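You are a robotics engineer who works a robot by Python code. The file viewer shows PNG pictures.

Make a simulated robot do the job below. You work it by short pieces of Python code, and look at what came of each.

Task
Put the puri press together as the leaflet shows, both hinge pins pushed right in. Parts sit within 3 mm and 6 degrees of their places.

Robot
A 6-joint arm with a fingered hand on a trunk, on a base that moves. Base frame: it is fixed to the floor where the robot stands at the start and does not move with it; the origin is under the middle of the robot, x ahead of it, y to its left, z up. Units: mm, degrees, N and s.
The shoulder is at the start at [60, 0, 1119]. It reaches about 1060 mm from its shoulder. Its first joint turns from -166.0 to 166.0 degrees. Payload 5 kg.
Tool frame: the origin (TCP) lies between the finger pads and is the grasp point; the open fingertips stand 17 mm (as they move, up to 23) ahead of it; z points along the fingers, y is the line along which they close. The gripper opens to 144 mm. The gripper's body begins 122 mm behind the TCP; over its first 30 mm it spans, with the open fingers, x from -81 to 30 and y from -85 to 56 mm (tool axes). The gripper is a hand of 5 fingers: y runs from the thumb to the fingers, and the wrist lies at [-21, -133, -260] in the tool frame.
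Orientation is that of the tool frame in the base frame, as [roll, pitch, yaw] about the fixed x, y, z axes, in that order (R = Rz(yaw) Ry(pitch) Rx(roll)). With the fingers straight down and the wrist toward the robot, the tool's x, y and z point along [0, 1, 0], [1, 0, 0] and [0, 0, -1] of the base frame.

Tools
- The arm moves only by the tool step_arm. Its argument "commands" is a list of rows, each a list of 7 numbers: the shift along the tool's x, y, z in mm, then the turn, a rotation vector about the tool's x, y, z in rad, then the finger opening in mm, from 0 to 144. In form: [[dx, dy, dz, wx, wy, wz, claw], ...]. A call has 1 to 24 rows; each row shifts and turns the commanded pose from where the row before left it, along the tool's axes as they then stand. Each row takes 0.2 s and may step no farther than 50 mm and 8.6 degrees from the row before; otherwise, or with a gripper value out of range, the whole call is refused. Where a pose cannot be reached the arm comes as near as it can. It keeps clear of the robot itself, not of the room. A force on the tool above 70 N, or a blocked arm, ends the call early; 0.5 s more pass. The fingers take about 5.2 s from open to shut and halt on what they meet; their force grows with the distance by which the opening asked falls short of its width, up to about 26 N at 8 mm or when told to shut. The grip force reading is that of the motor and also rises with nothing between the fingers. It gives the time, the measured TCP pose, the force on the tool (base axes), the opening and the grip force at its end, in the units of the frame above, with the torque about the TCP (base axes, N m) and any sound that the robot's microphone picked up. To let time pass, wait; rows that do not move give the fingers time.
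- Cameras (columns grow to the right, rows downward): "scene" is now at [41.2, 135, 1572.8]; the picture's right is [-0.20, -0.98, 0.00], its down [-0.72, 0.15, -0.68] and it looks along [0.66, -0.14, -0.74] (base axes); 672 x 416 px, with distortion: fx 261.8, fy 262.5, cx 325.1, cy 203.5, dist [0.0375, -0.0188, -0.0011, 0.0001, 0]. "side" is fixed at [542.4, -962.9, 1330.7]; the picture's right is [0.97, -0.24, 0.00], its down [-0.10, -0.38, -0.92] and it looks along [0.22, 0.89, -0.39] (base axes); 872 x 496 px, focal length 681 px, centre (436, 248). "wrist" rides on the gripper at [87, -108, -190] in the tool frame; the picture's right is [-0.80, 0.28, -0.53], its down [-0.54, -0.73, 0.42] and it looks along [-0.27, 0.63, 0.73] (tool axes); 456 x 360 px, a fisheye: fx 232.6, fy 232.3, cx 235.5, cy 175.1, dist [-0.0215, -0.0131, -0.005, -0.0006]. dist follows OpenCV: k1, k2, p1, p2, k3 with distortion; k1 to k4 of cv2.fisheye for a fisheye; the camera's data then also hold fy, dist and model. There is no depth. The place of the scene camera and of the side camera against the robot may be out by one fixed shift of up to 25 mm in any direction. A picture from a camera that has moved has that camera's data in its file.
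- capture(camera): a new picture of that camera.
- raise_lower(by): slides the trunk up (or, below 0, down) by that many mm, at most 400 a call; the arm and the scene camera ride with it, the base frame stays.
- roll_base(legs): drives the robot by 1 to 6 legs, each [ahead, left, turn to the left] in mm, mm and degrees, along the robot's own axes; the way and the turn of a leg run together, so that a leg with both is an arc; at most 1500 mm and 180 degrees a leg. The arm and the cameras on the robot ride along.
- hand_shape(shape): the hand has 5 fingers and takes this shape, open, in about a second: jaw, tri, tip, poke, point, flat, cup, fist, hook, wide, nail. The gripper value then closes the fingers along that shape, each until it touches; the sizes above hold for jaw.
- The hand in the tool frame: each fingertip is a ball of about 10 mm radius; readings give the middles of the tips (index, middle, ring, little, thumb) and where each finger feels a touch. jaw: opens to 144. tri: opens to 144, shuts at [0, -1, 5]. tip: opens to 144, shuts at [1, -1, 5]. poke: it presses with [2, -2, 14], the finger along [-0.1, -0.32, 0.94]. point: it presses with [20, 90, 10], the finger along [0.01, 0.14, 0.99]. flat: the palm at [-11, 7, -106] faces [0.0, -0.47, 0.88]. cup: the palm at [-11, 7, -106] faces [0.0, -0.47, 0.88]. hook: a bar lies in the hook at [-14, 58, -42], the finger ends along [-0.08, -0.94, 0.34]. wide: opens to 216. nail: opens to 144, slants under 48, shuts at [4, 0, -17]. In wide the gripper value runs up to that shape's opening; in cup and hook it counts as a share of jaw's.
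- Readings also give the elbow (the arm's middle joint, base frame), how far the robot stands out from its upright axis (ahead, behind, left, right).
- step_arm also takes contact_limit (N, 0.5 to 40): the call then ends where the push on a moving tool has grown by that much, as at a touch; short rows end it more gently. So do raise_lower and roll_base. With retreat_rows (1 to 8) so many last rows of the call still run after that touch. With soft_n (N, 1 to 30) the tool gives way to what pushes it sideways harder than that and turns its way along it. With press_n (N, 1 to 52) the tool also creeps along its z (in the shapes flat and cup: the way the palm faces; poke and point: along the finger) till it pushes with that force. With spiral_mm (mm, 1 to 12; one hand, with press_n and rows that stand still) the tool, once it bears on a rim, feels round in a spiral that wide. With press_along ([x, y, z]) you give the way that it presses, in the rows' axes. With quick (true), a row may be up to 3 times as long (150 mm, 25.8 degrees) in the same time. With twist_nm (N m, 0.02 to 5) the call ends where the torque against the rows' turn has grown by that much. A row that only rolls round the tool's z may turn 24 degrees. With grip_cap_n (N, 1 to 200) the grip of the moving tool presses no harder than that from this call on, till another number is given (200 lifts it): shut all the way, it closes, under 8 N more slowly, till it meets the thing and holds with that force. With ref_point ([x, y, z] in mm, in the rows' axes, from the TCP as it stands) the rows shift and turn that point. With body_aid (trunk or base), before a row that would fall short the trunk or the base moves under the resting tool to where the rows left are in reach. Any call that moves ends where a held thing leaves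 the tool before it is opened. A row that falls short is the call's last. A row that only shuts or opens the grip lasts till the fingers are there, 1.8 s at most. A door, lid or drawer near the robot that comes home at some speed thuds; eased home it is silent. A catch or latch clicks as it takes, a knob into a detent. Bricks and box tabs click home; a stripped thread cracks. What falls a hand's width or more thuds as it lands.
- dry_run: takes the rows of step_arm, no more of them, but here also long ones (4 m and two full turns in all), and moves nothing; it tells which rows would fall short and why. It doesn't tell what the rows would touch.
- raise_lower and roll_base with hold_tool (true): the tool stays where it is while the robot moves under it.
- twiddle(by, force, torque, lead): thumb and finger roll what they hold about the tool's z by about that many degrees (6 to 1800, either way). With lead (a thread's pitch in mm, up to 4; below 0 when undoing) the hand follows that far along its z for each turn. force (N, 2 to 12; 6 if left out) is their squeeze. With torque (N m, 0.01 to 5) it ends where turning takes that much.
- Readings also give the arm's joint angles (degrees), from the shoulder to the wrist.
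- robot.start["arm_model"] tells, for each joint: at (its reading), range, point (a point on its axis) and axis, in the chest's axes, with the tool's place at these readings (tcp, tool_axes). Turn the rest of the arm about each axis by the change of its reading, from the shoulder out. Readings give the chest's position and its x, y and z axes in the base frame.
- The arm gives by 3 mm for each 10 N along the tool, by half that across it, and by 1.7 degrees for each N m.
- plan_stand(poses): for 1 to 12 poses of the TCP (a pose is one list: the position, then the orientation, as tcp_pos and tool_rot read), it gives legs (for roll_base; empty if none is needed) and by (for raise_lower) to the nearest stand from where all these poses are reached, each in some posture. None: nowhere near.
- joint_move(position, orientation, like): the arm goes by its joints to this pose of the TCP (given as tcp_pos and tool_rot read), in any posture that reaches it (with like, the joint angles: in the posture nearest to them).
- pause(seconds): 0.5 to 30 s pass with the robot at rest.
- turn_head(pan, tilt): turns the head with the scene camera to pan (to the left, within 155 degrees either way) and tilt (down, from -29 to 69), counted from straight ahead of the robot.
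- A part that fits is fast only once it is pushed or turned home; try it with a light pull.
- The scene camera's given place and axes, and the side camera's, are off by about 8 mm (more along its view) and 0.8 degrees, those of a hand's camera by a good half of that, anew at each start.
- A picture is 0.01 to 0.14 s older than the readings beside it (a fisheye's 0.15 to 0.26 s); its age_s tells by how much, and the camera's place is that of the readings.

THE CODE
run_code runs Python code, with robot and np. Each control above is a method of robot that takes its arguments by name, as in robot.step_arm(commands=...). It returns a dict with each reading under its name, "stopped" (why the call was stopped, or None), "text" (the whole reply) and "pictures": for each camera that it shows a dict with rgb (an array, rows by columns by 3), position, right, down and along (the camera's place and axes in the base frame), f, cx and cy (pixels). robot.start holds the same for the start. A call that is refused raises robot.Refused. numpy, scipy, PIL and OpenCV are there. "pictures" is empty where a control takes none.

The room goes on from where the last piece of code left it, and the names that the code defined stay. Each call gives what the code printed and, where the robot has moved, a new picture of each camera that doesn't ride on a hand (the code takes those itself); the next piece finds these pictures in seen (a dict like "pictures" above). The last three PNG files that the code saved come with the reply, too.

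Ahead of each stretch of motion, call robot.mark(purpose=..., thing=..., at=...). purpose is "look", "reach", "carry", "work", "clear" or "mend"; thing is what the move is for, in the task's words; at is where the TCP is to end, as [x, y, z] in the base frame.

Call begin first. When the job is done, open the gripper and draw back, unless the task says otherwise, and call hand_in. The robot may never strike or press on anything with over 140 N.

Request:
begin()

```text
The code runs in /workdir/runs/start0.
time: 0.0
tcp_pos: [386.1, -241.9, 1087.6]
tool_rot: [-179.9, 0.0, 90.0]
ft_force: [0.9, -0.4, 0.4]
moment: [-0.01, 0.0, 0.03]
grip_width: 143.5
grip_force: 0.1
shape: jaw
fingertips: [[8.6, 80.8, 5.4], [-16.3, 81.8, 6.1], [-39.1, 83.3, 0.0], [-60.7, 80.5, -25.2], [-0.5, -82.8, 2.9]]
joint angles: [53.8, -17.4, 0.0, 129.7, 23.0, 59.3, -90.4]
elbow: [18.1, 55.4, 1469.3]
trunk travel left (down, up): [-528.0, 62.0]
robot x, y, heading: [0.7, 3.4, -0.3]
stands out: [494.0, 319.0, 319.0, 331.0]
chest position: [0.1, -2.0, 1119.2]
chest axes: [[1.0, 0.0, -0.0001], [0.0, 1.0, 0.0001], [0.0001, -0.0001, 1.0]]
head pan, tilt: [-11.5, 47.5]
at 0 s; pictures: scene, side
```

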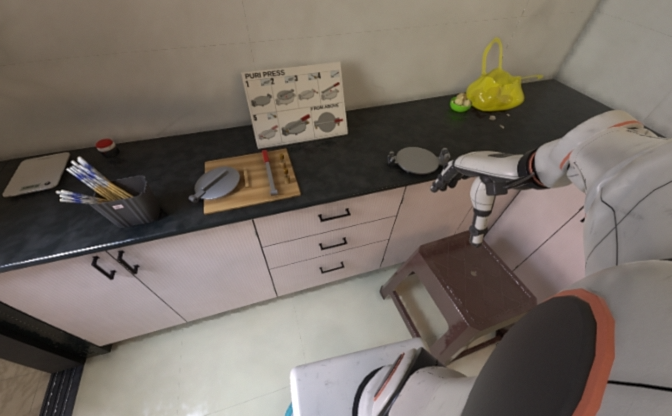

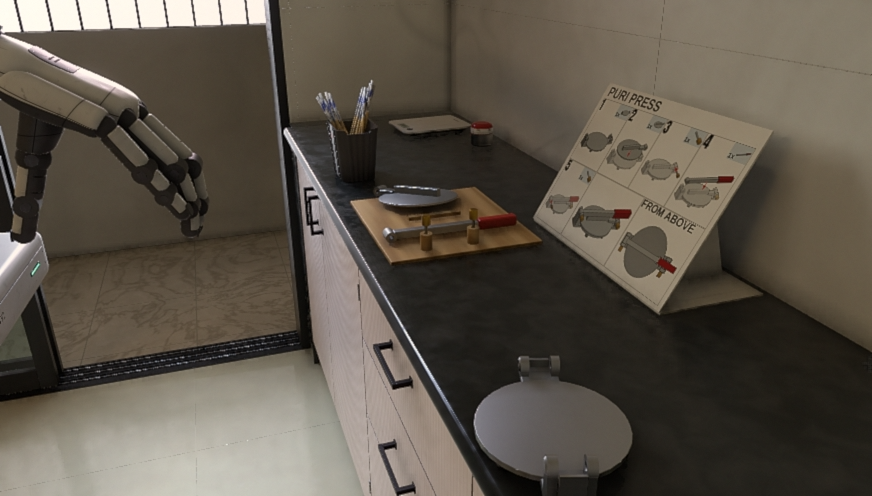

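```python
from PIL import Image
import cv2
print(robot.start.keys())
print(robot.start['arm_model'])
P=robot.start['pictures']
for k,v in P.items():
    print(k,{a:(b if a!='rgb' else b.shape) for a,b in v.items()})
def crop(p,box,s,name):
    im=Image.fromarray(p['rgb'] if isinstance(p,dict) else p).crop(box)
    im=im.resize((int(im.width*s),int(im.height*s)),Image.LANCZOS); im.save(name)
crop(P['side'],(520,70,790,320),4,'a.png')
crop(P['side'],(340,170,560,280),5,'b.png')
crop(P['scene'],(180,50,460,220),4,'c.png')
```

```text
dict_keys(['stopped', 'text', 'time', 'tcp_pos', 'tool_rot', 'ft_force', 'moment', 'grip_width', 'grip_force', 'shape', 'fingertips', 'joint angles', 'elbow', 'trunk travel left (down, up)', 'robot x, y, heading', 'stands out', 'chest position', 'chest axes', 'head pan, tilt', 'pictures', 'arm_model'])
{'at': [53.81, -17.35, 0.0, 129.75, 22.96, 59.31, -90.43], 'range': [[-164.0, 164.0], [-84.0, 118.0], [0.0, 0.0], [2.0, 147.0], [-164.0, 164.0], [-164.0, 164.0], [-172.0, 172.0]], 'point': [[59.9, 0.1, -171.4], [59.9, 0.1, 0.2], [41.2, 25.6, 101.5], [19.6, 55.1, 349.5], [100.1, -54.9, 335.7], [252.4, -263.1, 229.4], [294.5, -263.1, 173.6]], 'axis': [[0.0001, -0.0001, -1.0], [0.8071, 0.5904, 0.0], [0.0, 0.0, 0.0], [0.8071, 0.5904, 0.0], [0.5459, -0.7462, -0.3809], [0.9925, -0.0064, 0.1218], [0.6019, -0.0001, -0.7986]], 'slides': [False, False, False, False, False, False, False], 'tcp': [385.7, -241.9, -30.7], 'tool_axes': [[-0.0001, 1.0, -0.0002], [1.0, 0.0001, 0.0001], [0.0001, -0.0002, -1.0]]}
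scene {'position': array([  41.2,  135. , 1572.8]), 'right': array([-0.2002, -0.9798,  0.    ]), 'down': array([-0.7229,  0.1477, -0.675 ]), 'along': array([ 0.6613, -0.1351, -0.7378]), 'f': 261.8, 'cx': 325.1, 'cy': 203.5, 'fy': 262.5, 'dist': array([ 0.0375, -0.0188, -0.0011,  0.0001,  0.    ]), 'model': 'radial', 'age_s': 0.021, 'rgb': (416, 672, 3)}
wrist {'position': array([ 276.1, -155.2, 1279.1]), 'right': array([ 0.2866, -0.7958,  0.5335]), 'down': array([-0.725 , -0.5442, -0.4223]), 'along': array([ 0.6264, -0.2657, -0.7329]), 'f': 232.6, 'cx': 235.5, 'cy': 175.1, 'fy': 232.3, 'dist': array([-0.0215, -0.0131, -0.005 , -0.0006]), 'model': 'fisheye', 'age_s': 0.254, 'rgb': (360, 456, 3)}
side {'position': array([ 542.4, -962.9, 1330.7]), 'right': array([ 0.9703, -0.2419,  0.    ]), 'down': array([-0.0952, -0.3819, -0.9193]), 'along': array([ 0.2224,  0.892 , -0.3936]), 'f': 681.4, 'cx': 436.0, 'cy': 248.0, 'age_s': 0.035, 'rgb': (496, 872, 3)}
at 0 s; pictures: a.png, b.png, c.png
```

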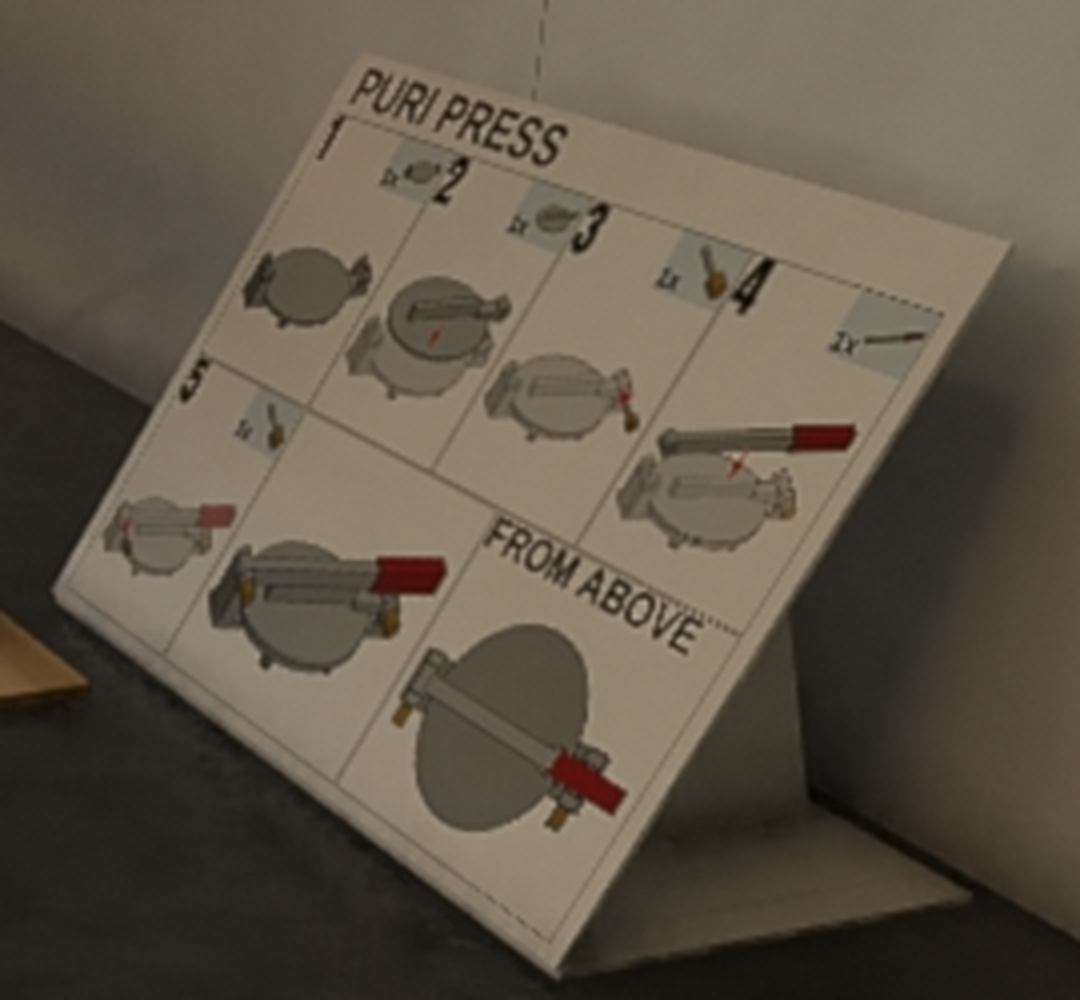

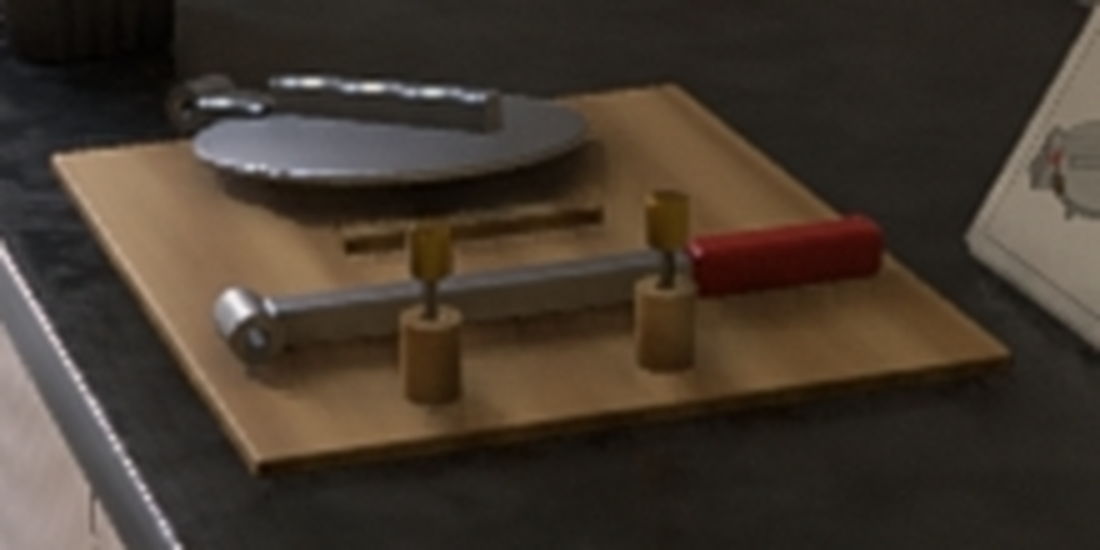

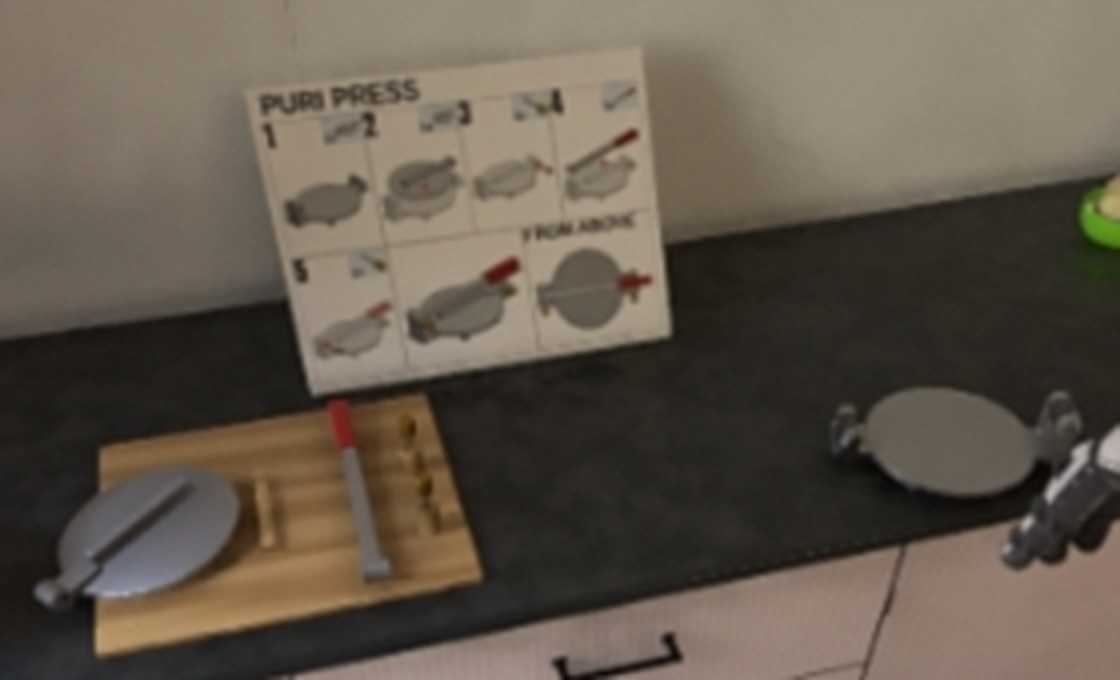

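```python
def avgcap(cam,n=6):
    acc=None
    for i in range(n):
        r=robot.capture(camera=cam); p=r['pictures'][cam]
        acc=p['rgb'].astype(float) if acc is None else acc+p['rgb']
    q=dict(p); q['rgb']=np.clip(acc/n+.5,0,255).astype(np.uint8); return q
S0=avgcap('side'); C0=avgcap('scene'); W0=avgcap('wrist')
def crop(p,box,s,name,g=1.0):
    a=p['rgb'] if isinstance(p,dict) else p
    a=(255*(a/255.)**g).astype(np.uint8)
    im=Image.fromarray(a).crop(box)
    im=im.resize((int(im.width*s),int(im.height*s)),Image.BICUBIC); im.save(name); return im
crop(S0,(460,340,650,496),6,'a.png',0.6)
crop(C0,(375,130,465,200),12,'b.png',0.7)
crop(W0,(0,0,456,360),2.5,'c.png')
print(robot.capture(camera='side')['text'])
```

```text
taken
at 0 s; pictures: a.png, b.png, c.png
```

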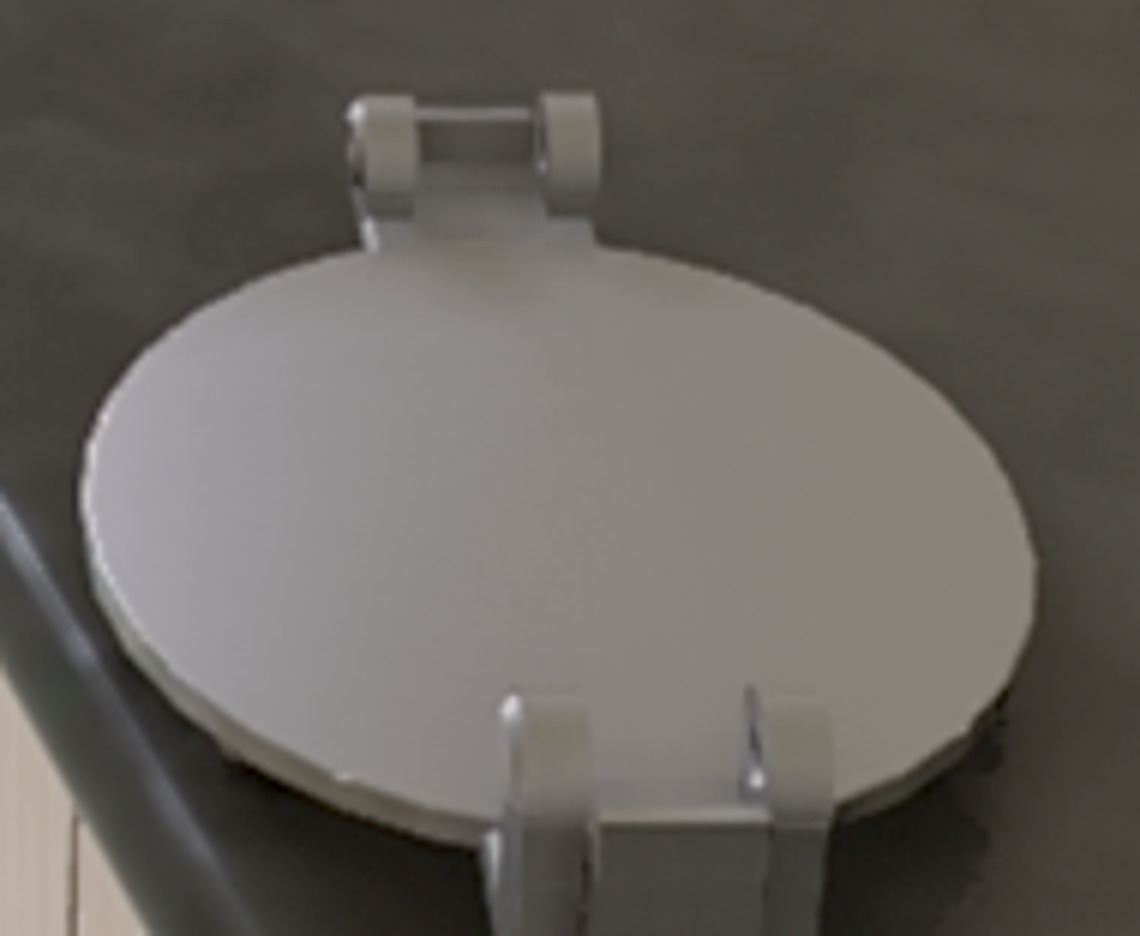

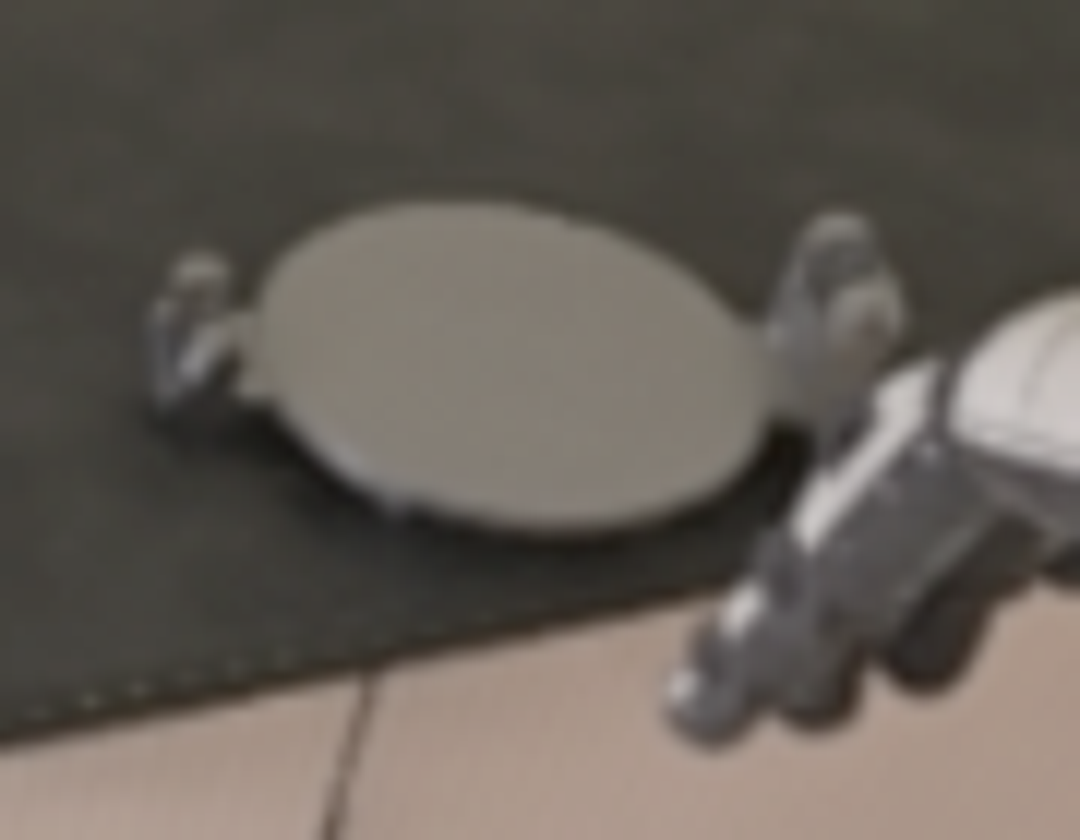

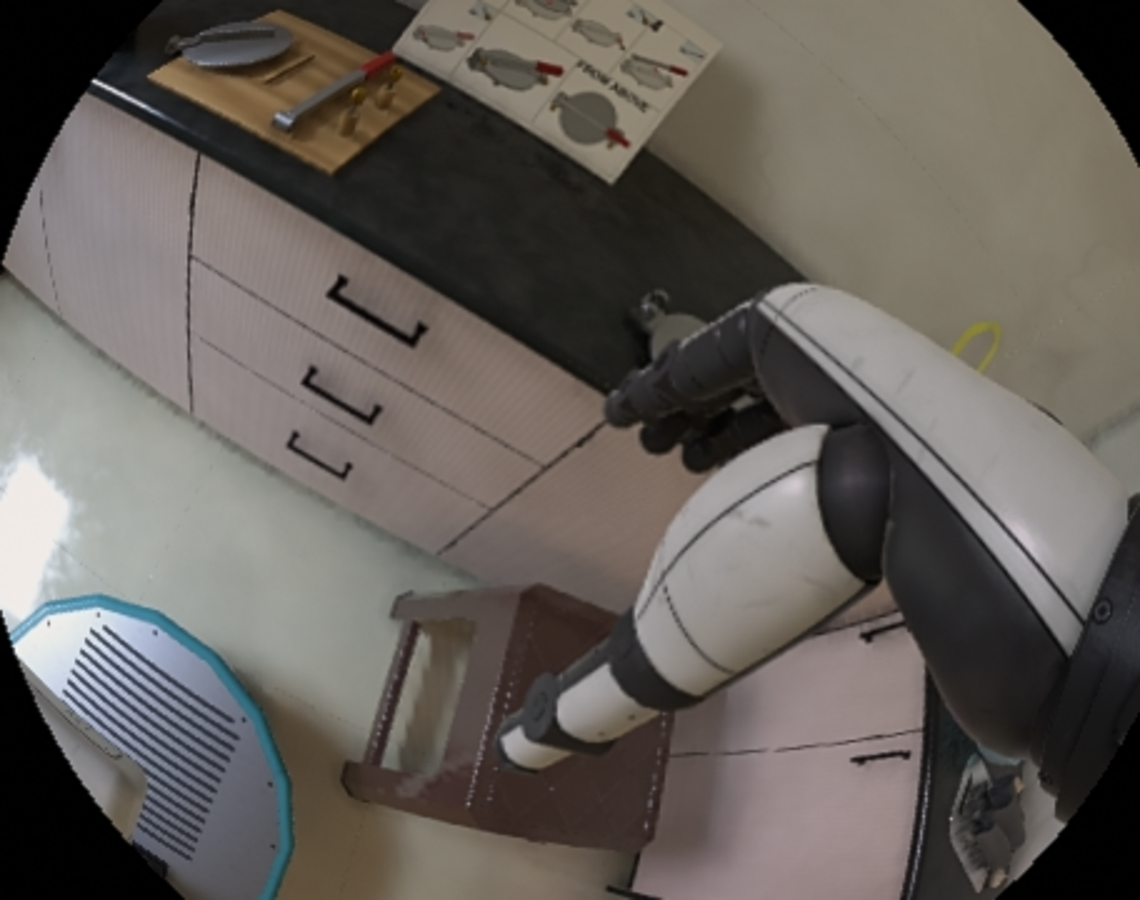

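```python
from scipy.spatial.transform import Rotation as Rot
from scipy.optimize import least_squares
def Kof(p): return np.array([[p['f'],0,p['cx']],[0,p.get('fy',p['f']),p['cy']],[0,0,1.]])
def Rof(p):
    M=np.array([p['right'],p['down'],p['along']],float).T
    u,s,vt=np.linalg.svd(M); return u@vt
def ray(p,uv):
    uv=np.array(uv,float).reshape(-1,1,2); K=Kof(p)
    if p.get('model')=='fisheye': n=cv2.fisheye.undistortPoints(uv,K,np.array(p['dist'],float))
    elif 'dist' in p: n=cv2.undistortPoints(uv,K,np.array(p['dist'],float))
    else: n=cv2.undistortPoints(uv,K,None)
    n=n.reshape(-1,2); d=np.c_[n,np.ones(len(n))]@Rof(p).T
    d/=np.linalg.norm(d,axis=1)[:,None]
    return d[0] if len(d)==1 else d
def proj(p,X):
    X=np.array(X,float).reshape(-1,3); Xc=(X-p['position'])@Rof(p); K=Kof(p)
    if p.get('model')=='fisheye':
        r=np.hypot(Xc[:,0],Xc[:,1]); th=np.arctan2(r,Xc[:,2]); k=p['dist']
        td=th*(1+k[0]*th**2+k[1]*th**4+k[2]*th**6+k[3]*th**8); n=Xc[:,:2]*(td/np.maximum(r,1e-9))[:,None]
    else:
        n=Xc[:,:2]/Xc[:,2:]
        if 'dist' in p:
            k1,k2,p1,p2,k3=p['dist']; x,y=n.T; r2=x*x+y*y; c=1+k1*r2+k2*r2**2+k3*r2**3
            n=np.c_[x*c+2*p1*x*y+p2*(r2+2*x*x), y*c+p1*(r2+2*y*y)+2*p2*x*y]
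    uv=n*[K[0,0],K[1,1]]+[K[0,2],K[1,2]]
    return uv[0] if len(uv)==1 else uv
def onz(p,uv,z):
    d=np.atleast_2d(ray(p,uv)); o=p['position']; X=o+d*((z-o[2])/d[:,2])[:,None]
    return X[0] if len(X)==1 else X
def tri(obs):
    A=np.zeros((3,3)); b=np.zeros(3)
    for p,uv in obs:
        d=ray(p,uv); M=np.eye(3)-np.outer(d,d); A+=M; b+=M@p['position']
    X=np.linalg.solve(A,b)
    return X,[np.round(proj(p,X)-uv,1) for p,uv in obs]
np.set_printoptions(precision=2,suppress=True,linewidth=150)
src=np.float32([[520+362/4,70+52/4],[520+1013/4,70+242/4],[520+557/4,70+978/4],[520+52/4,70+597/4]])
H=cv2.getPerspectiveTransform(src,np.float32([[0,0],[1400,0],[1400,1050],[0,1050]]))
a=cv2.warpPerspective(S0['rgb'],H,(1400,1050),flags=cv2.INTER_CUBIC)
a=np.clip(a*1.6,0,255).astype(np.uint8); Image.fromarray(a).save('a.png')
crop(C0,(180,140,310,220),9,'b.png',0.8)
crop(W0,(50,0,190,80),8,'c.png',0.8)
```

```text
at 0 s; pictures: a.png, b.png, c.png
```

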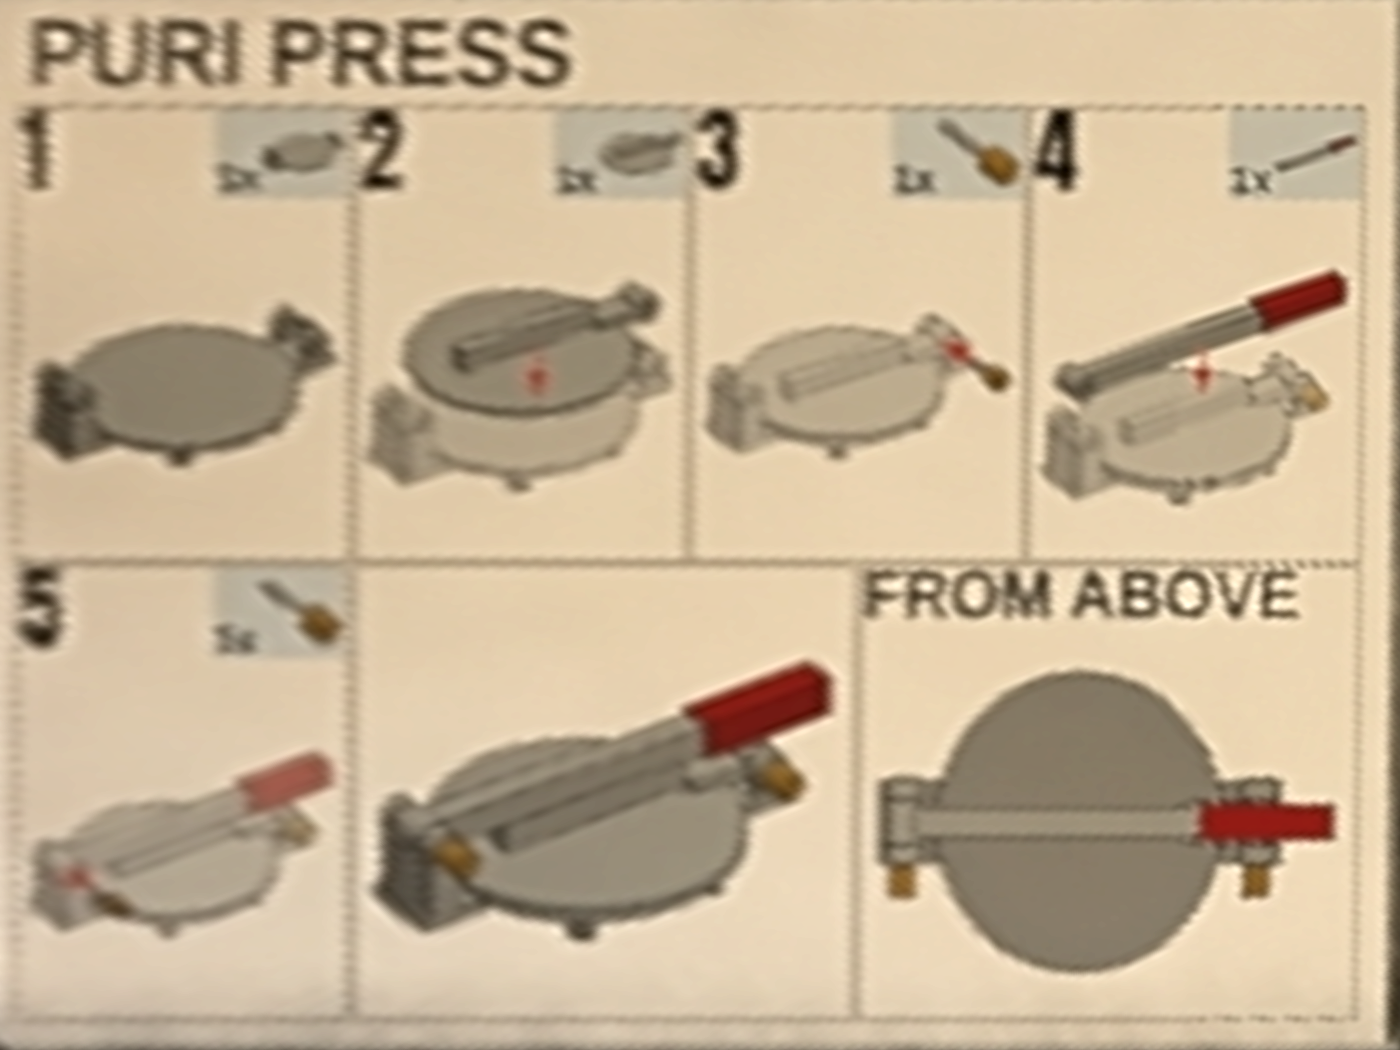

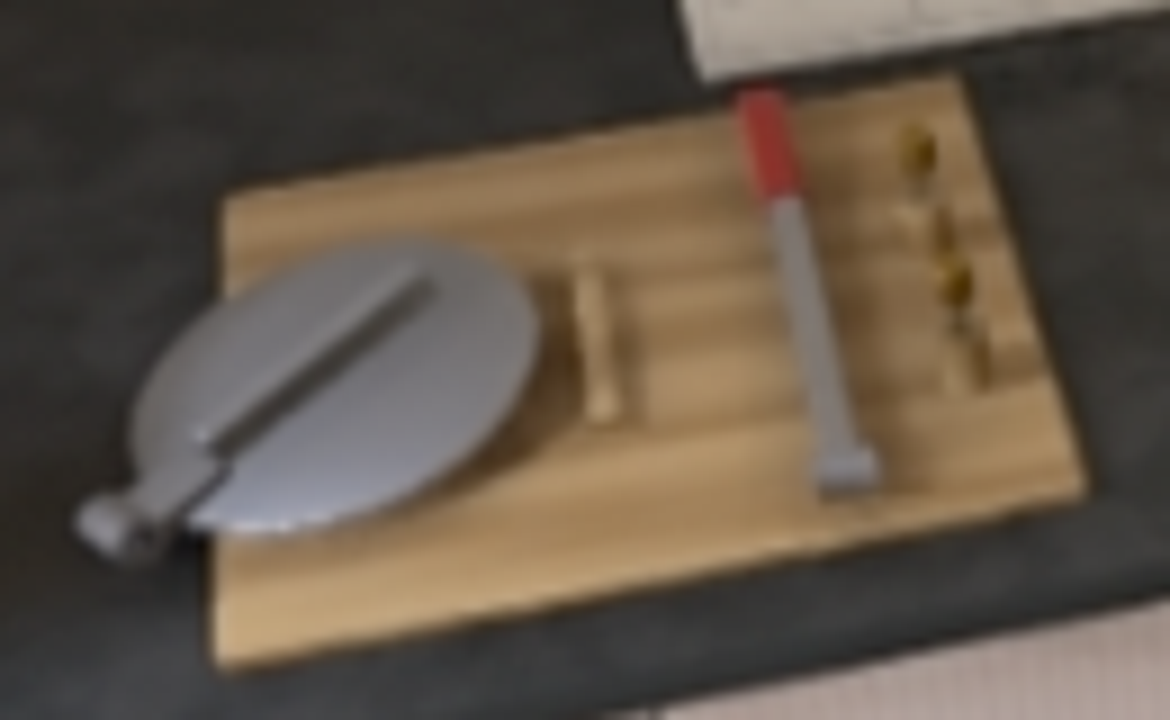

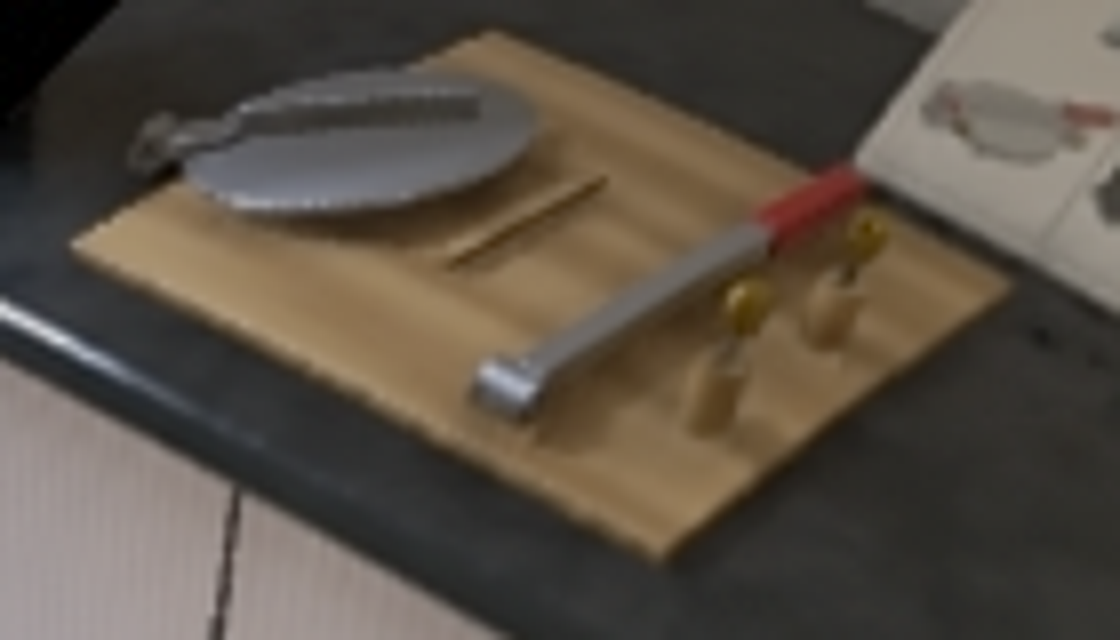

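```python
pts={
'b_nr':[(S0,(340+258/5,170+465/5)),(C0,(180+1087/9,140+490/9)),(W0,(50+663/8,560/8))],
'b_fr':[(S0,(340+1010/5,170+352/5)),(C0,(180+957/9,140+72/9)),(W0,(50+1013/8,287/8))],
'b_nl':[(S0,(340+52/5,170+157/5)),(C0,(180+217/9,140+668/9)),(W0,(50+70/8,245/8))],
'b_fl':[(S0,(340+672/5,170+85/5)),(C0,(180+225/9,140+197/9)),(W0,(50+492/8,30/8))],
'l_bl':[(S0,(520+52/4,70+597/4)),(C0,(180+703/9,140+80/9)),(W0,(50+857/8,160/8))],
'l_br':[(S0,(520+557/4,70+978/4)),(C0,(180+672/4,50+336/4)),(W0,(612/2.5,183/2.5))],
'l_tr':[(S0,(520+1013/4,70+242/4)),(C0,(180+641/4,50+46/4)),(W0,(723/2.5,45/2.5))],
'l_tl':[(S0,(520+362/4,70+52/4)),(C0,(180+246/4,50+90/4))],
'pin1':[(S0,(340+432/5,170+252/5)),(C0,(180+955/9,140+280/9)),(W0,(50+747/8,305/8))],
'pin2':[(S0,(340+667/5,170+220/5)),(C0,(180+917/9,140+150/9)),(W0,(50+866/8,235/8))],
'lev_eye':[(S0,(340+248/5,170+325/5)),(C0,(180+846/9,140+472/9)),(W0,(50+507/8,390/8))],
'lev_end':[(S0,(340+875/5,170+222/5)),(C0,(180+760/9,140+93/9)),(W0,(50+852/8,170/8))],
'lid_eye':[(S0,(340+200/5,170+102/5)),(C0,(180+115/9,140+527/9)),(W0,(50+155/8,143/8))],
'rib_end':[(S0,(340+493/5,170+93/5)),(C0,(180+420/9,140+265/9)),(W0,(50+475/8,90/8))],
'lowlug_far':[(S0,(460+570/6,340+140/6)),(C0,(375+200/12,130+285/12)),(W0,(657/2.5,300/2.5))],
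'hilug_far':[(S0,(460+795/6,340+750/6)),(C0,(375+838/12,130+250/12))],
'disc':[(S0,(460+560/6,340+510/6)),(C0,(375+510/12,130+355/12))],
}
for k,o in pts.items():
    X,e=tri(o); print(k,X,e, tri(o[:2])[0])
```

```text
b_nr [733.78  81.18 858.53] [array([ 5.1, -4.9]), array([1.7, 2. ]), array([-1.7,  0.4])] [732.43  84.17 857.12]
b_fr [1017.05  104.05  865.08] [array([ 5.2, -5.9]), array([1.8, 3.3]), array([-1., -1.])] [1017.27  108.16  865.32]
b_nl [711.13 426.41 854.21] [array([ 5.4, -3.9]), array([2.6, 1.6]), array([-2.7,  0.9])] [706.92 431.32 853.06]
b_fl [995.38 445.18 861.42] [array([ 5.3, -5.1]), array([2.9, 2.7]), array([-2.5, -0.2])] [993.07 452.4  860.35]
l_bl [1048.92  226.18  859.45] [array([ 5.2, -5.9]), array([2.2, 2.5]), array([-2.2, -0.2])] [1048.36  232.46  857.22]
l_br [1077.76 -190.84  861.54] [array([ 5.2, -7.8]), array([0.5, 2.9]), array([0. , 0.1])] [1077.63 -191.13  861.52]
l_tr [1223.78 -177.51 1122.62] [array([ 6.5, -9.1]), array([0.7, 5. ]), array([ 0. , -1.5])] [1224.67 -174.55 1125.11]
l_tl [1194.61  243.98 1122.63] [array([ 3.7, -8.4]), array([0.9, 4.6])] [1194.61  243.98 1122.63]
pin1 [805.49 122.24 917.14] [array([ 5.5, -6.4]), array([1.8, 2.7]), array([-1.8,  0.4])] [804.28 125.53 915.52]
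pin2 [892.91 129.28 918.11] [array([ 5.2, -5.9]), array([1.9, 2.9]), array([-1.6, -0.4])] [892.22 133.3  917.36]
lev_eye [749.52 178.45 871.79] [array([ 5.3, -5.5]), array([1.8, 2.3]), array([-1.8,  0.6])] [747.82 181.44 870.21]
lev_end [998.31 198.73 883.07] [array([ 4.7, -5.6]), array([1.8, 2.7]), array([-1.4, -0.3])] [997.82 202.84 882.16]
lid_eye [784.94 467.69 862.03] [array([ 6.2, -4.8]), array([3.3, 2.5]), array([-3. ,  0.3])] [780.53 474.11 861.45]
rib_end [884.42 346.59 896.15] [array([ 4.7, -4.7]), array([2.2, 2.8]), array([-1.6, -0.3])] [882.78 350.75 896.03]
lowlug_far [ 857.49 -317.45  888.85] [array([ 5.3, -7.5]), array([-0. ,  3.2]), array([1.3, 0.1])] [ 856.93 -320.39  891.14]
hilug_far [ 803.68 -522.74  916.15] [array([ 6.7, -8.2]), array([0.8, 2.2])] [ 803.68 -522.74  916.15]
disc [ 813.   -418.6   880.81] [array([ 6.1, -7.3]), array([0.8, 2.3])] [ 813.   -418.6   880.81]
at 0 s; pictures: none, as the robot has not moved
```

```python
from PIL import ImageDraw
def Rt(rpy): return Rot.from_euler('xyz',rpy,degrees=True).as_matrix()
st=robot.start
T0=np.array(st['tcp_pos']); R0=Rt(st['tool_rot'])
tipsW=T0+np.array(st['fingertips'])@R0.T
def over(p,box,s,name,pts=None,balls=None,lines=None,g=0.8,col=(255,0,0)):
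    im=crop(p,box,s,name,g); d=ImageDraw.Draw(im)
    f=lambda X:(np.atleast_2d(proj(p,X))-box[:2])*s
    if pts is not None:
        for u in f(pts): d.ellipse([u[0]-2,u[1]-2,u[0]+2,u[1]+2],fill=col)
    if balls is not None:
        for X in balls:
            v=X-p['position']; v/=np.linalg.norm(v); a=np.cross(v,[0.1,0.2,1]); a/=np.linalg.norm(a); b=np.cross(v,a)
            t=np.linspace(0,2*np.pi,40); u=f(X+10*(np.outer(np.cos(t),a)+np.outer(np.sin(t),b))); d.line([tuple(x) for x in u],fill=(0,255,0))
    if lines is not None:
        for L in lines: d.line([tuple(x) for x in f(L)],fill=col)
    im.save(name); return im
over(S0,(0,130,240,270),5,'a.png',balls=tipsW)
over(C0,(415,150,515,260),9,'b.png',balls=tipsW)
over(W0,(180,130,330,330),5,'c.png',balls=tipsW)
print('stool feet',onz(C0,[(384,298),(440,366),(420,345)],0), onz(W0,[(393/2.5,612/2.5),(345/2.5,785/2.5)],0))
print(tri([(C0,(419,247)),(W0,(535/2.5,586/2.5))]), tri([(C0,(472,326)),(W0,(478/2.5,825/2.5))]), tri([(C0,(537,298)),(W0,(652/2.5,845/2.5))]))
print('edge',onz(C0,[(0,272),(252,219),(405,186)],835))
```

```text
stool feet [[ 615.21 -348.94    0.  ]
 [ 222.84 -506.09    0.  ]
 [ 333.26 -448.73    0.  ]] [[ 621.52 -338.87    0.  ]
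 [ 209.25 -400.58    0.  ]]
(array([ 627.65, -440.05,  512.69]), [array([0.2, 0.2]), array([-0. , -0.3])]) (array([ 258.14, -483.73,  515.83]), [array([1.4, 0.3]), array([-0.9, -1. ])]) (array([ 300.75, -768.91,  540.86]), [array([-1.5,  0.3]), array([1.2, 0.5])])
edge [[ 622.47 1028.73  835.  ]
 [ 681.09  273.93  835.  ]
 [ 731.45 -336.41  835.  ]]
at 0 s; pictures: a.png, b.png, c.png
```

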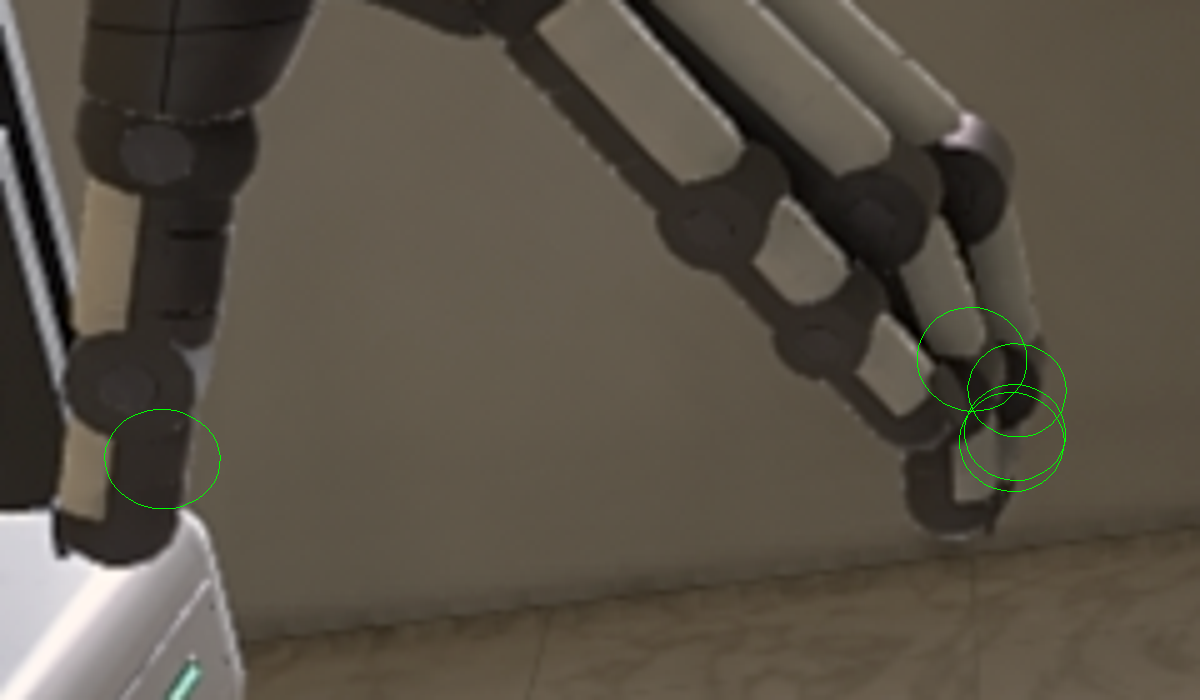

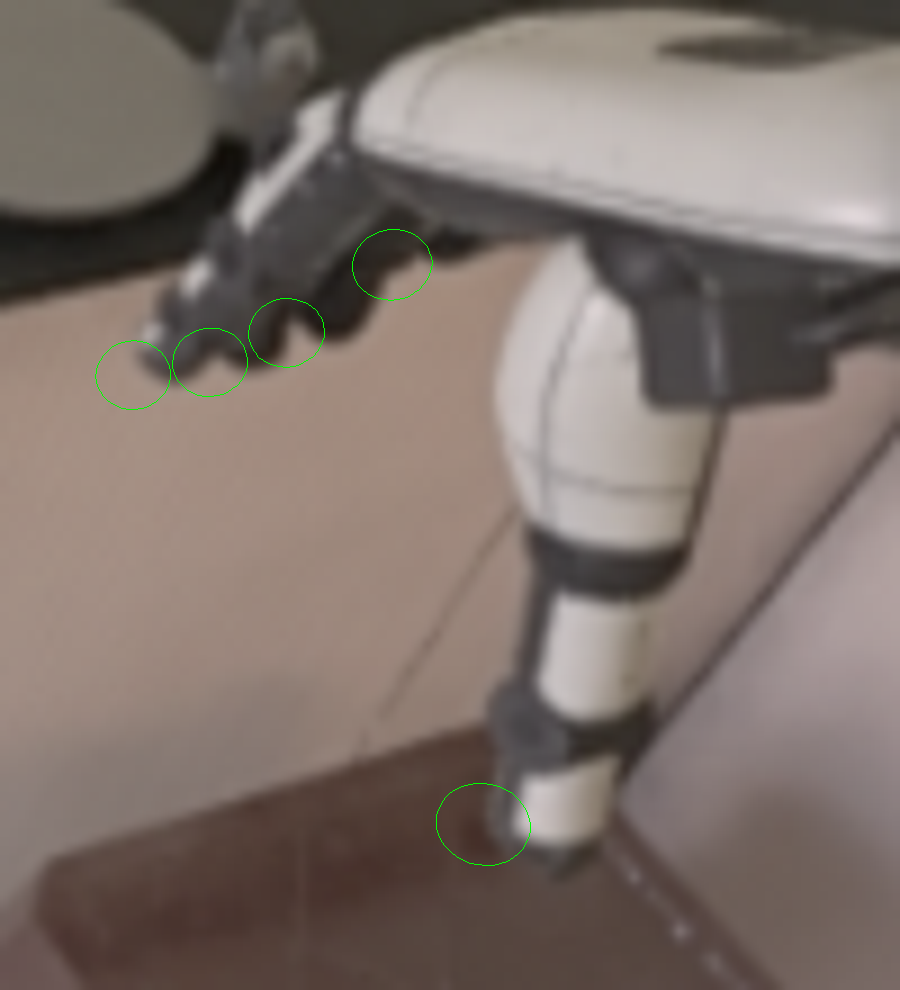

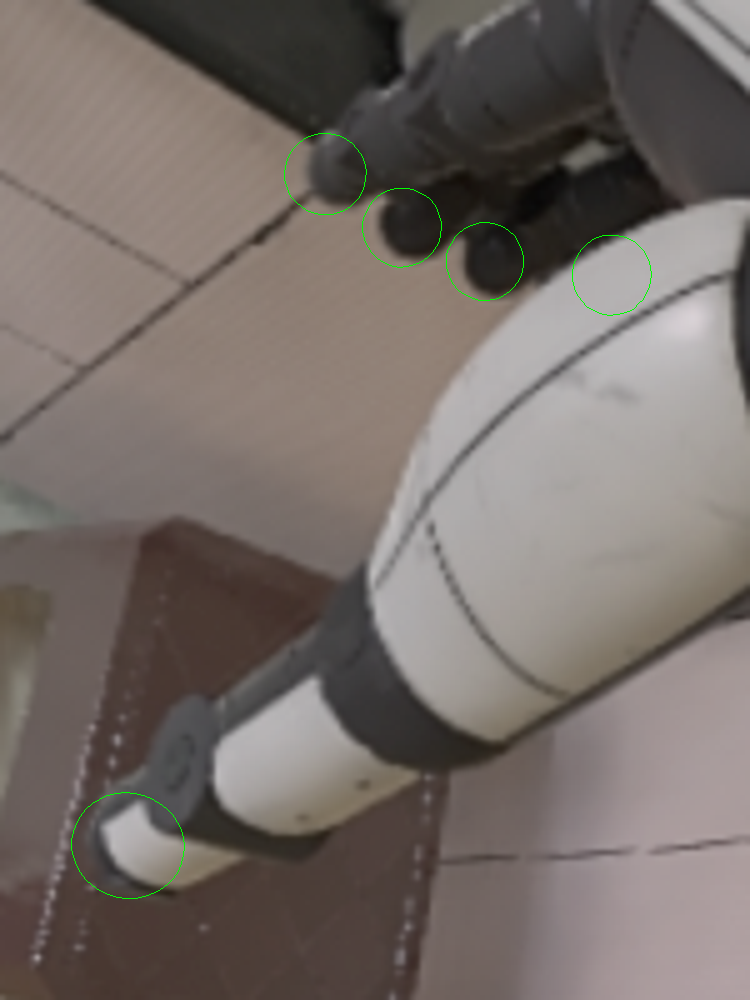

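```python
def corr(p,c):
    q=dict(p); R=Rof(p); q['position']=np.array(p['position'])+R@c[:3]
    R2=R@Rot.from_rotvec(np.radians(c[3:6])).as_matrix(); q['right'],q['down'],q['along']=R2.T; return q
known=[('S',4,(120/5,130+512/5)),('S',1,(953/5,130+492/5)),('S',3,(908/5,130+405/5)),
('C',0,(415+172/9,150+345/9)),('C',1,(415+250/9,150+345/9)),('C',2,(415+332/9,150+310/9)),('C',4,(415+545/9,150+810/9)),
('W',0,(180+340/5,130+172/5)),('W',1,(180+412/5,130+226/5)),('W',2,(180+497/5,130+262/5)),('W',4,(180+142/5,130+843/5))]
names=list(pts)
def cams(x): return {'S':corr(S0,x[0:6]),'C':corr(C0,x[6:12]),'W':corr(W0,x[12:18])}
def key(p): return 'S' if p is S0 else 'C' if p is C0 else 'W'
def res(x):
    c=cams(x); X=x[18:].reshape(-1,3); r=[]
    for i,k in enumerate(names):
        for p,uv in pts[k]: r+=list((proj(c[key(p)],X[i])-uv)/(0.5 if k[1]=='_' or k[:3]=='pin' else 1.5))
    for k,i,uv in known: r+=list((proj(c[k],tipsW[i])-uv)/1.2)
    r+=list(x[:18]/np.array([15,15,15,.6,.6,.6]*2+[4,4,4,.4,.4,.4]))
    r+=list((X[:4,2]-X[:4,2].mean())/0.5); r.append((X[4,2]-X[5,2])/.5); r.append((X[6,2]-X[7,2])/.5)
    return np.array(r)
x0=np.r_[np.zeros(18),np.concatenate([tri(pts[k])[0] for k in names])]
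s=least_squares(res,x0); print(s.cost); print(s.x[:18].reshape(3,6))
cc=cams(s.x); CAL={'side':s.x[:6],'scene':s.x[6:12],'wrist':s.x[12:18]}
for k in 'SCW': print(k,cc[k]['position']-{'S':S0,'C':C0,'W':W0}[k]['position'])
PX={k:X for k,X in zip(names,s.x[18:].reshape(-1,3))}
for k in PX: print(k,PX[k])
AM=st['arm_model']; q0=np.array(AM['at']); AP=np.array(AM['point']); AX=np.array(AM['axis']); RG=np.array(AM['range'])
J=[0,1,3,4,5,6]
def fk(q,full=False):
    R=np.eye(3); t=np.zeros(3); ps=[]
    for j in J:
        ps.append(R@AP[j]+t)
        Rj=Rot.from_rotvec(AX[j]/np.linalg.norm(AX[j])*np.radians(q[j]-q0[j])).as_matrix()
        t=R@(AP[j]-Rj@AP[j])+t; R=R@Rj
    out=(R@np.array(AM['tcp'])+t, R@np.array(AM['tool_axes']).T)
    return out+(np.array(ps),) if full else out
def ik(p,R,chest,qs,head=0):
    Rc=Rot.from_euler('z',head,degrees=True).as_matrix(); pl=Rc.T@(np.array(p)-chest); Rl=Rc.T@R
    def f(x):
        q=np.zeros(7); q[J]=x; a,b=fk(q); return np.r_[a-pl,300*Rot.from_matrix(b@Rl.T).as_rotvec()]
    s=least_squares(f,np.clip(np.array(qs)[J],RG[J,0]+.01,RG[J,1]-.01),bounds=(RG[J,0],RG[J,1]),max_nfev=60)
    q=np.zeros(7); q[J]=s.x; return q,np.linalg.norm(s.fun)
print(fk(q0,True))
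```

```text
17.030600200126006
[[ 15.34  -7.89 -13.98  -0.09   0.12   0.55]
 [ -1.29  -0.7   23.01  -0.47  -0.09   0.12]
 [ -2.13   0.32  -1.82   0.04  -0.18  -0.2 ]]
S [ 12.53 -13.17  12.76]
C [ 15.98  -1.95 -16.51]
W [-1.98  2.01  0.07]
b_nr [742.39  87.03 852.5 ]
b_fr [1032.77  111.35  852.77]
b_nl [716.98 429.14 852.46]
b_fl [1007.39  452.4   852.62]
l_bl [1064.29  233.73  847.35]
l_br [1096.73 -188.26  847.19]
l_tr [1247.32 -176.13 1112.43]
l_tl [1214.84  243.14 1112.37]
pin1 [815.86 128.32 909.59]
pin2 [905.43 135.57 909.65]
lev_eye [758.12 184.5  865.43]
lev_end [1013.11  205.62  872.94]
lid_eye [791.5  472.1  857.93]
rib_end [895.57 352.87 889.31]
lowlug_far [ 872.2  -314.33  876.84]
hilug_far [ 820.49 -518.1   900.41]
disc [ 828.14 -413.34  866.52]
(array([ 385.7, -241.9,  -30.7]), array([[-0.,  1.,  0.],
       [ 1.,  0., -0.],
       [-0.,  0., -1.]]), array([[  59.9,    0.1, -171.4],
       [  59.9,    0.1,    0.2],
       [  19.6,   55.1,  349.5],
       [ 100.1,  -54.9,  335.7],
       [ 252.4, -263.1,  229.4],
       [ 294.5, -263.1,  173.6]]))
at 0 s; pictures: none, as the robot has not moved
```

```python
Sc,Cc,Wc=cc['S'],cc['C'],cc['W']
def circ(c,n,r,N=200):
    n=np.array(n,float); n/=np.linalg.norm(n); a=np.cross(n,[0.3,0.9,0.1]); a/=np.linalg.norm(a); b=np.cross(n,a); t=np.linspace(0,2*np.pi,N)
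    return np.array(c)+r*(np.outer(np.cos(t),a)+np.outer(np.sin(t),b))
def dcurve(U,uv):
    A=U[:-1];B=U[1:];out=[]
    for q in uv:
        d=B-A; t=np.clip(((q-A)*d).sum(1)/np.maximum((d*d).sum(1),1e-12),0,1); e=q-(A+d*t[:,None]); i=np.argmin((e*e).sum(1))
        out.append(np.linalg.norm(e[i])*np.sign(d[i,0]*e[i,1]-d[i,1]*e[i,0]))
    return np.array(out)
px=lambda L,box,s: np.array(L,float)/s+np.array(box[:2])
oS=px([(82,490),(110,400),(200,312),(300,262),(700,265),(850,330),(960,420),(1025,520),(1035,580),(1020,660),(965,730),(900,775),(440,808),(345,778),(230,715),(140,630),(95,555)],(460,340),6)
oC=px([(255,310),(290,250),(380,207),(480,200),(600,232),(700,285),(770,385),(740,460),(660,505),(550,518),(440,500),(330,440),(275,385)],(375,130),12)
f=lambda x:np.r_[dcurve(proj(Sc,circ(x[:3],[0,0,1],x[3])),oS),dcurve(proj(Cc,circ(x[:3],[0,0,1],x[3])),oC)]
s=least_squares(f,[828,-413,866,80]); print(s.x,s.fun); Bd=s.x
lS=px([(192,148),(215,165),(270,178),(350,180),(450,172),(540,153),(592,125),(560,102),(510,94)],(340,170),5)
lC=px([(130,440),(160,360),(230,295),(310,255),(400,237),(490,255),(538,320),(510,400),(430,470),(330,515),(240,527)],(180,140),9)
lW=px([(185,170),(225,200),(300,210),(400,197),(490,165),(540,120),(505,88),(420,68),(320,76),(240,103)],(50,0),8)
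f=lambda x:np.concatenate([dcurve(proj(c,circ(x[:3],[x[4],x[5],1],x[3])),o) for c,o in((Sc,lS),(Cc,lC),(Wc,lW))])
s=least_squares(f,[860,390,870,80,0,0]); print(s.x,s.fun); Ld=s.x
crop(S0,(365,175,475,225),12,'a.png',0.7)
crop(S0,(375,200,525,260),9,'b.png',0.7)
crop(S0,(505,345,575,395),16,'c.png',0.6)
```

```text
[ 827.04 -412.47  867.42   85.7 ] [ 0.59  0.07 -0.2   0.49  0.2  -0.29 -0.87 -0.2  -0.08  0.53  0.35  0.31 -0.32 -0.14 -0.33 -0.45  0.16  0.09  0.21  0.32  0.29 -0.37 -0.34  0.03
 -0.2  -0.15 -0.04  0.05 -0.39 -0.2 ]
[861.45 392.05 862.8   86.03  -0.02   0.12] [ 0.53  0.25  0.59  0.29 -0.01 -0.33  0.18  0.07 -0.03  0.03 -0.02 -0.03  0.03  0.12  0.17  0.39 -0.19 -0.77 -0.72 -0.41 -0.09  0.03  0.21 -0.17
 -0.65 -0.01 -0.61 -0.2  -0.    0.1 ]
at 0 s; pictures: a.png, b.png, c.png
```

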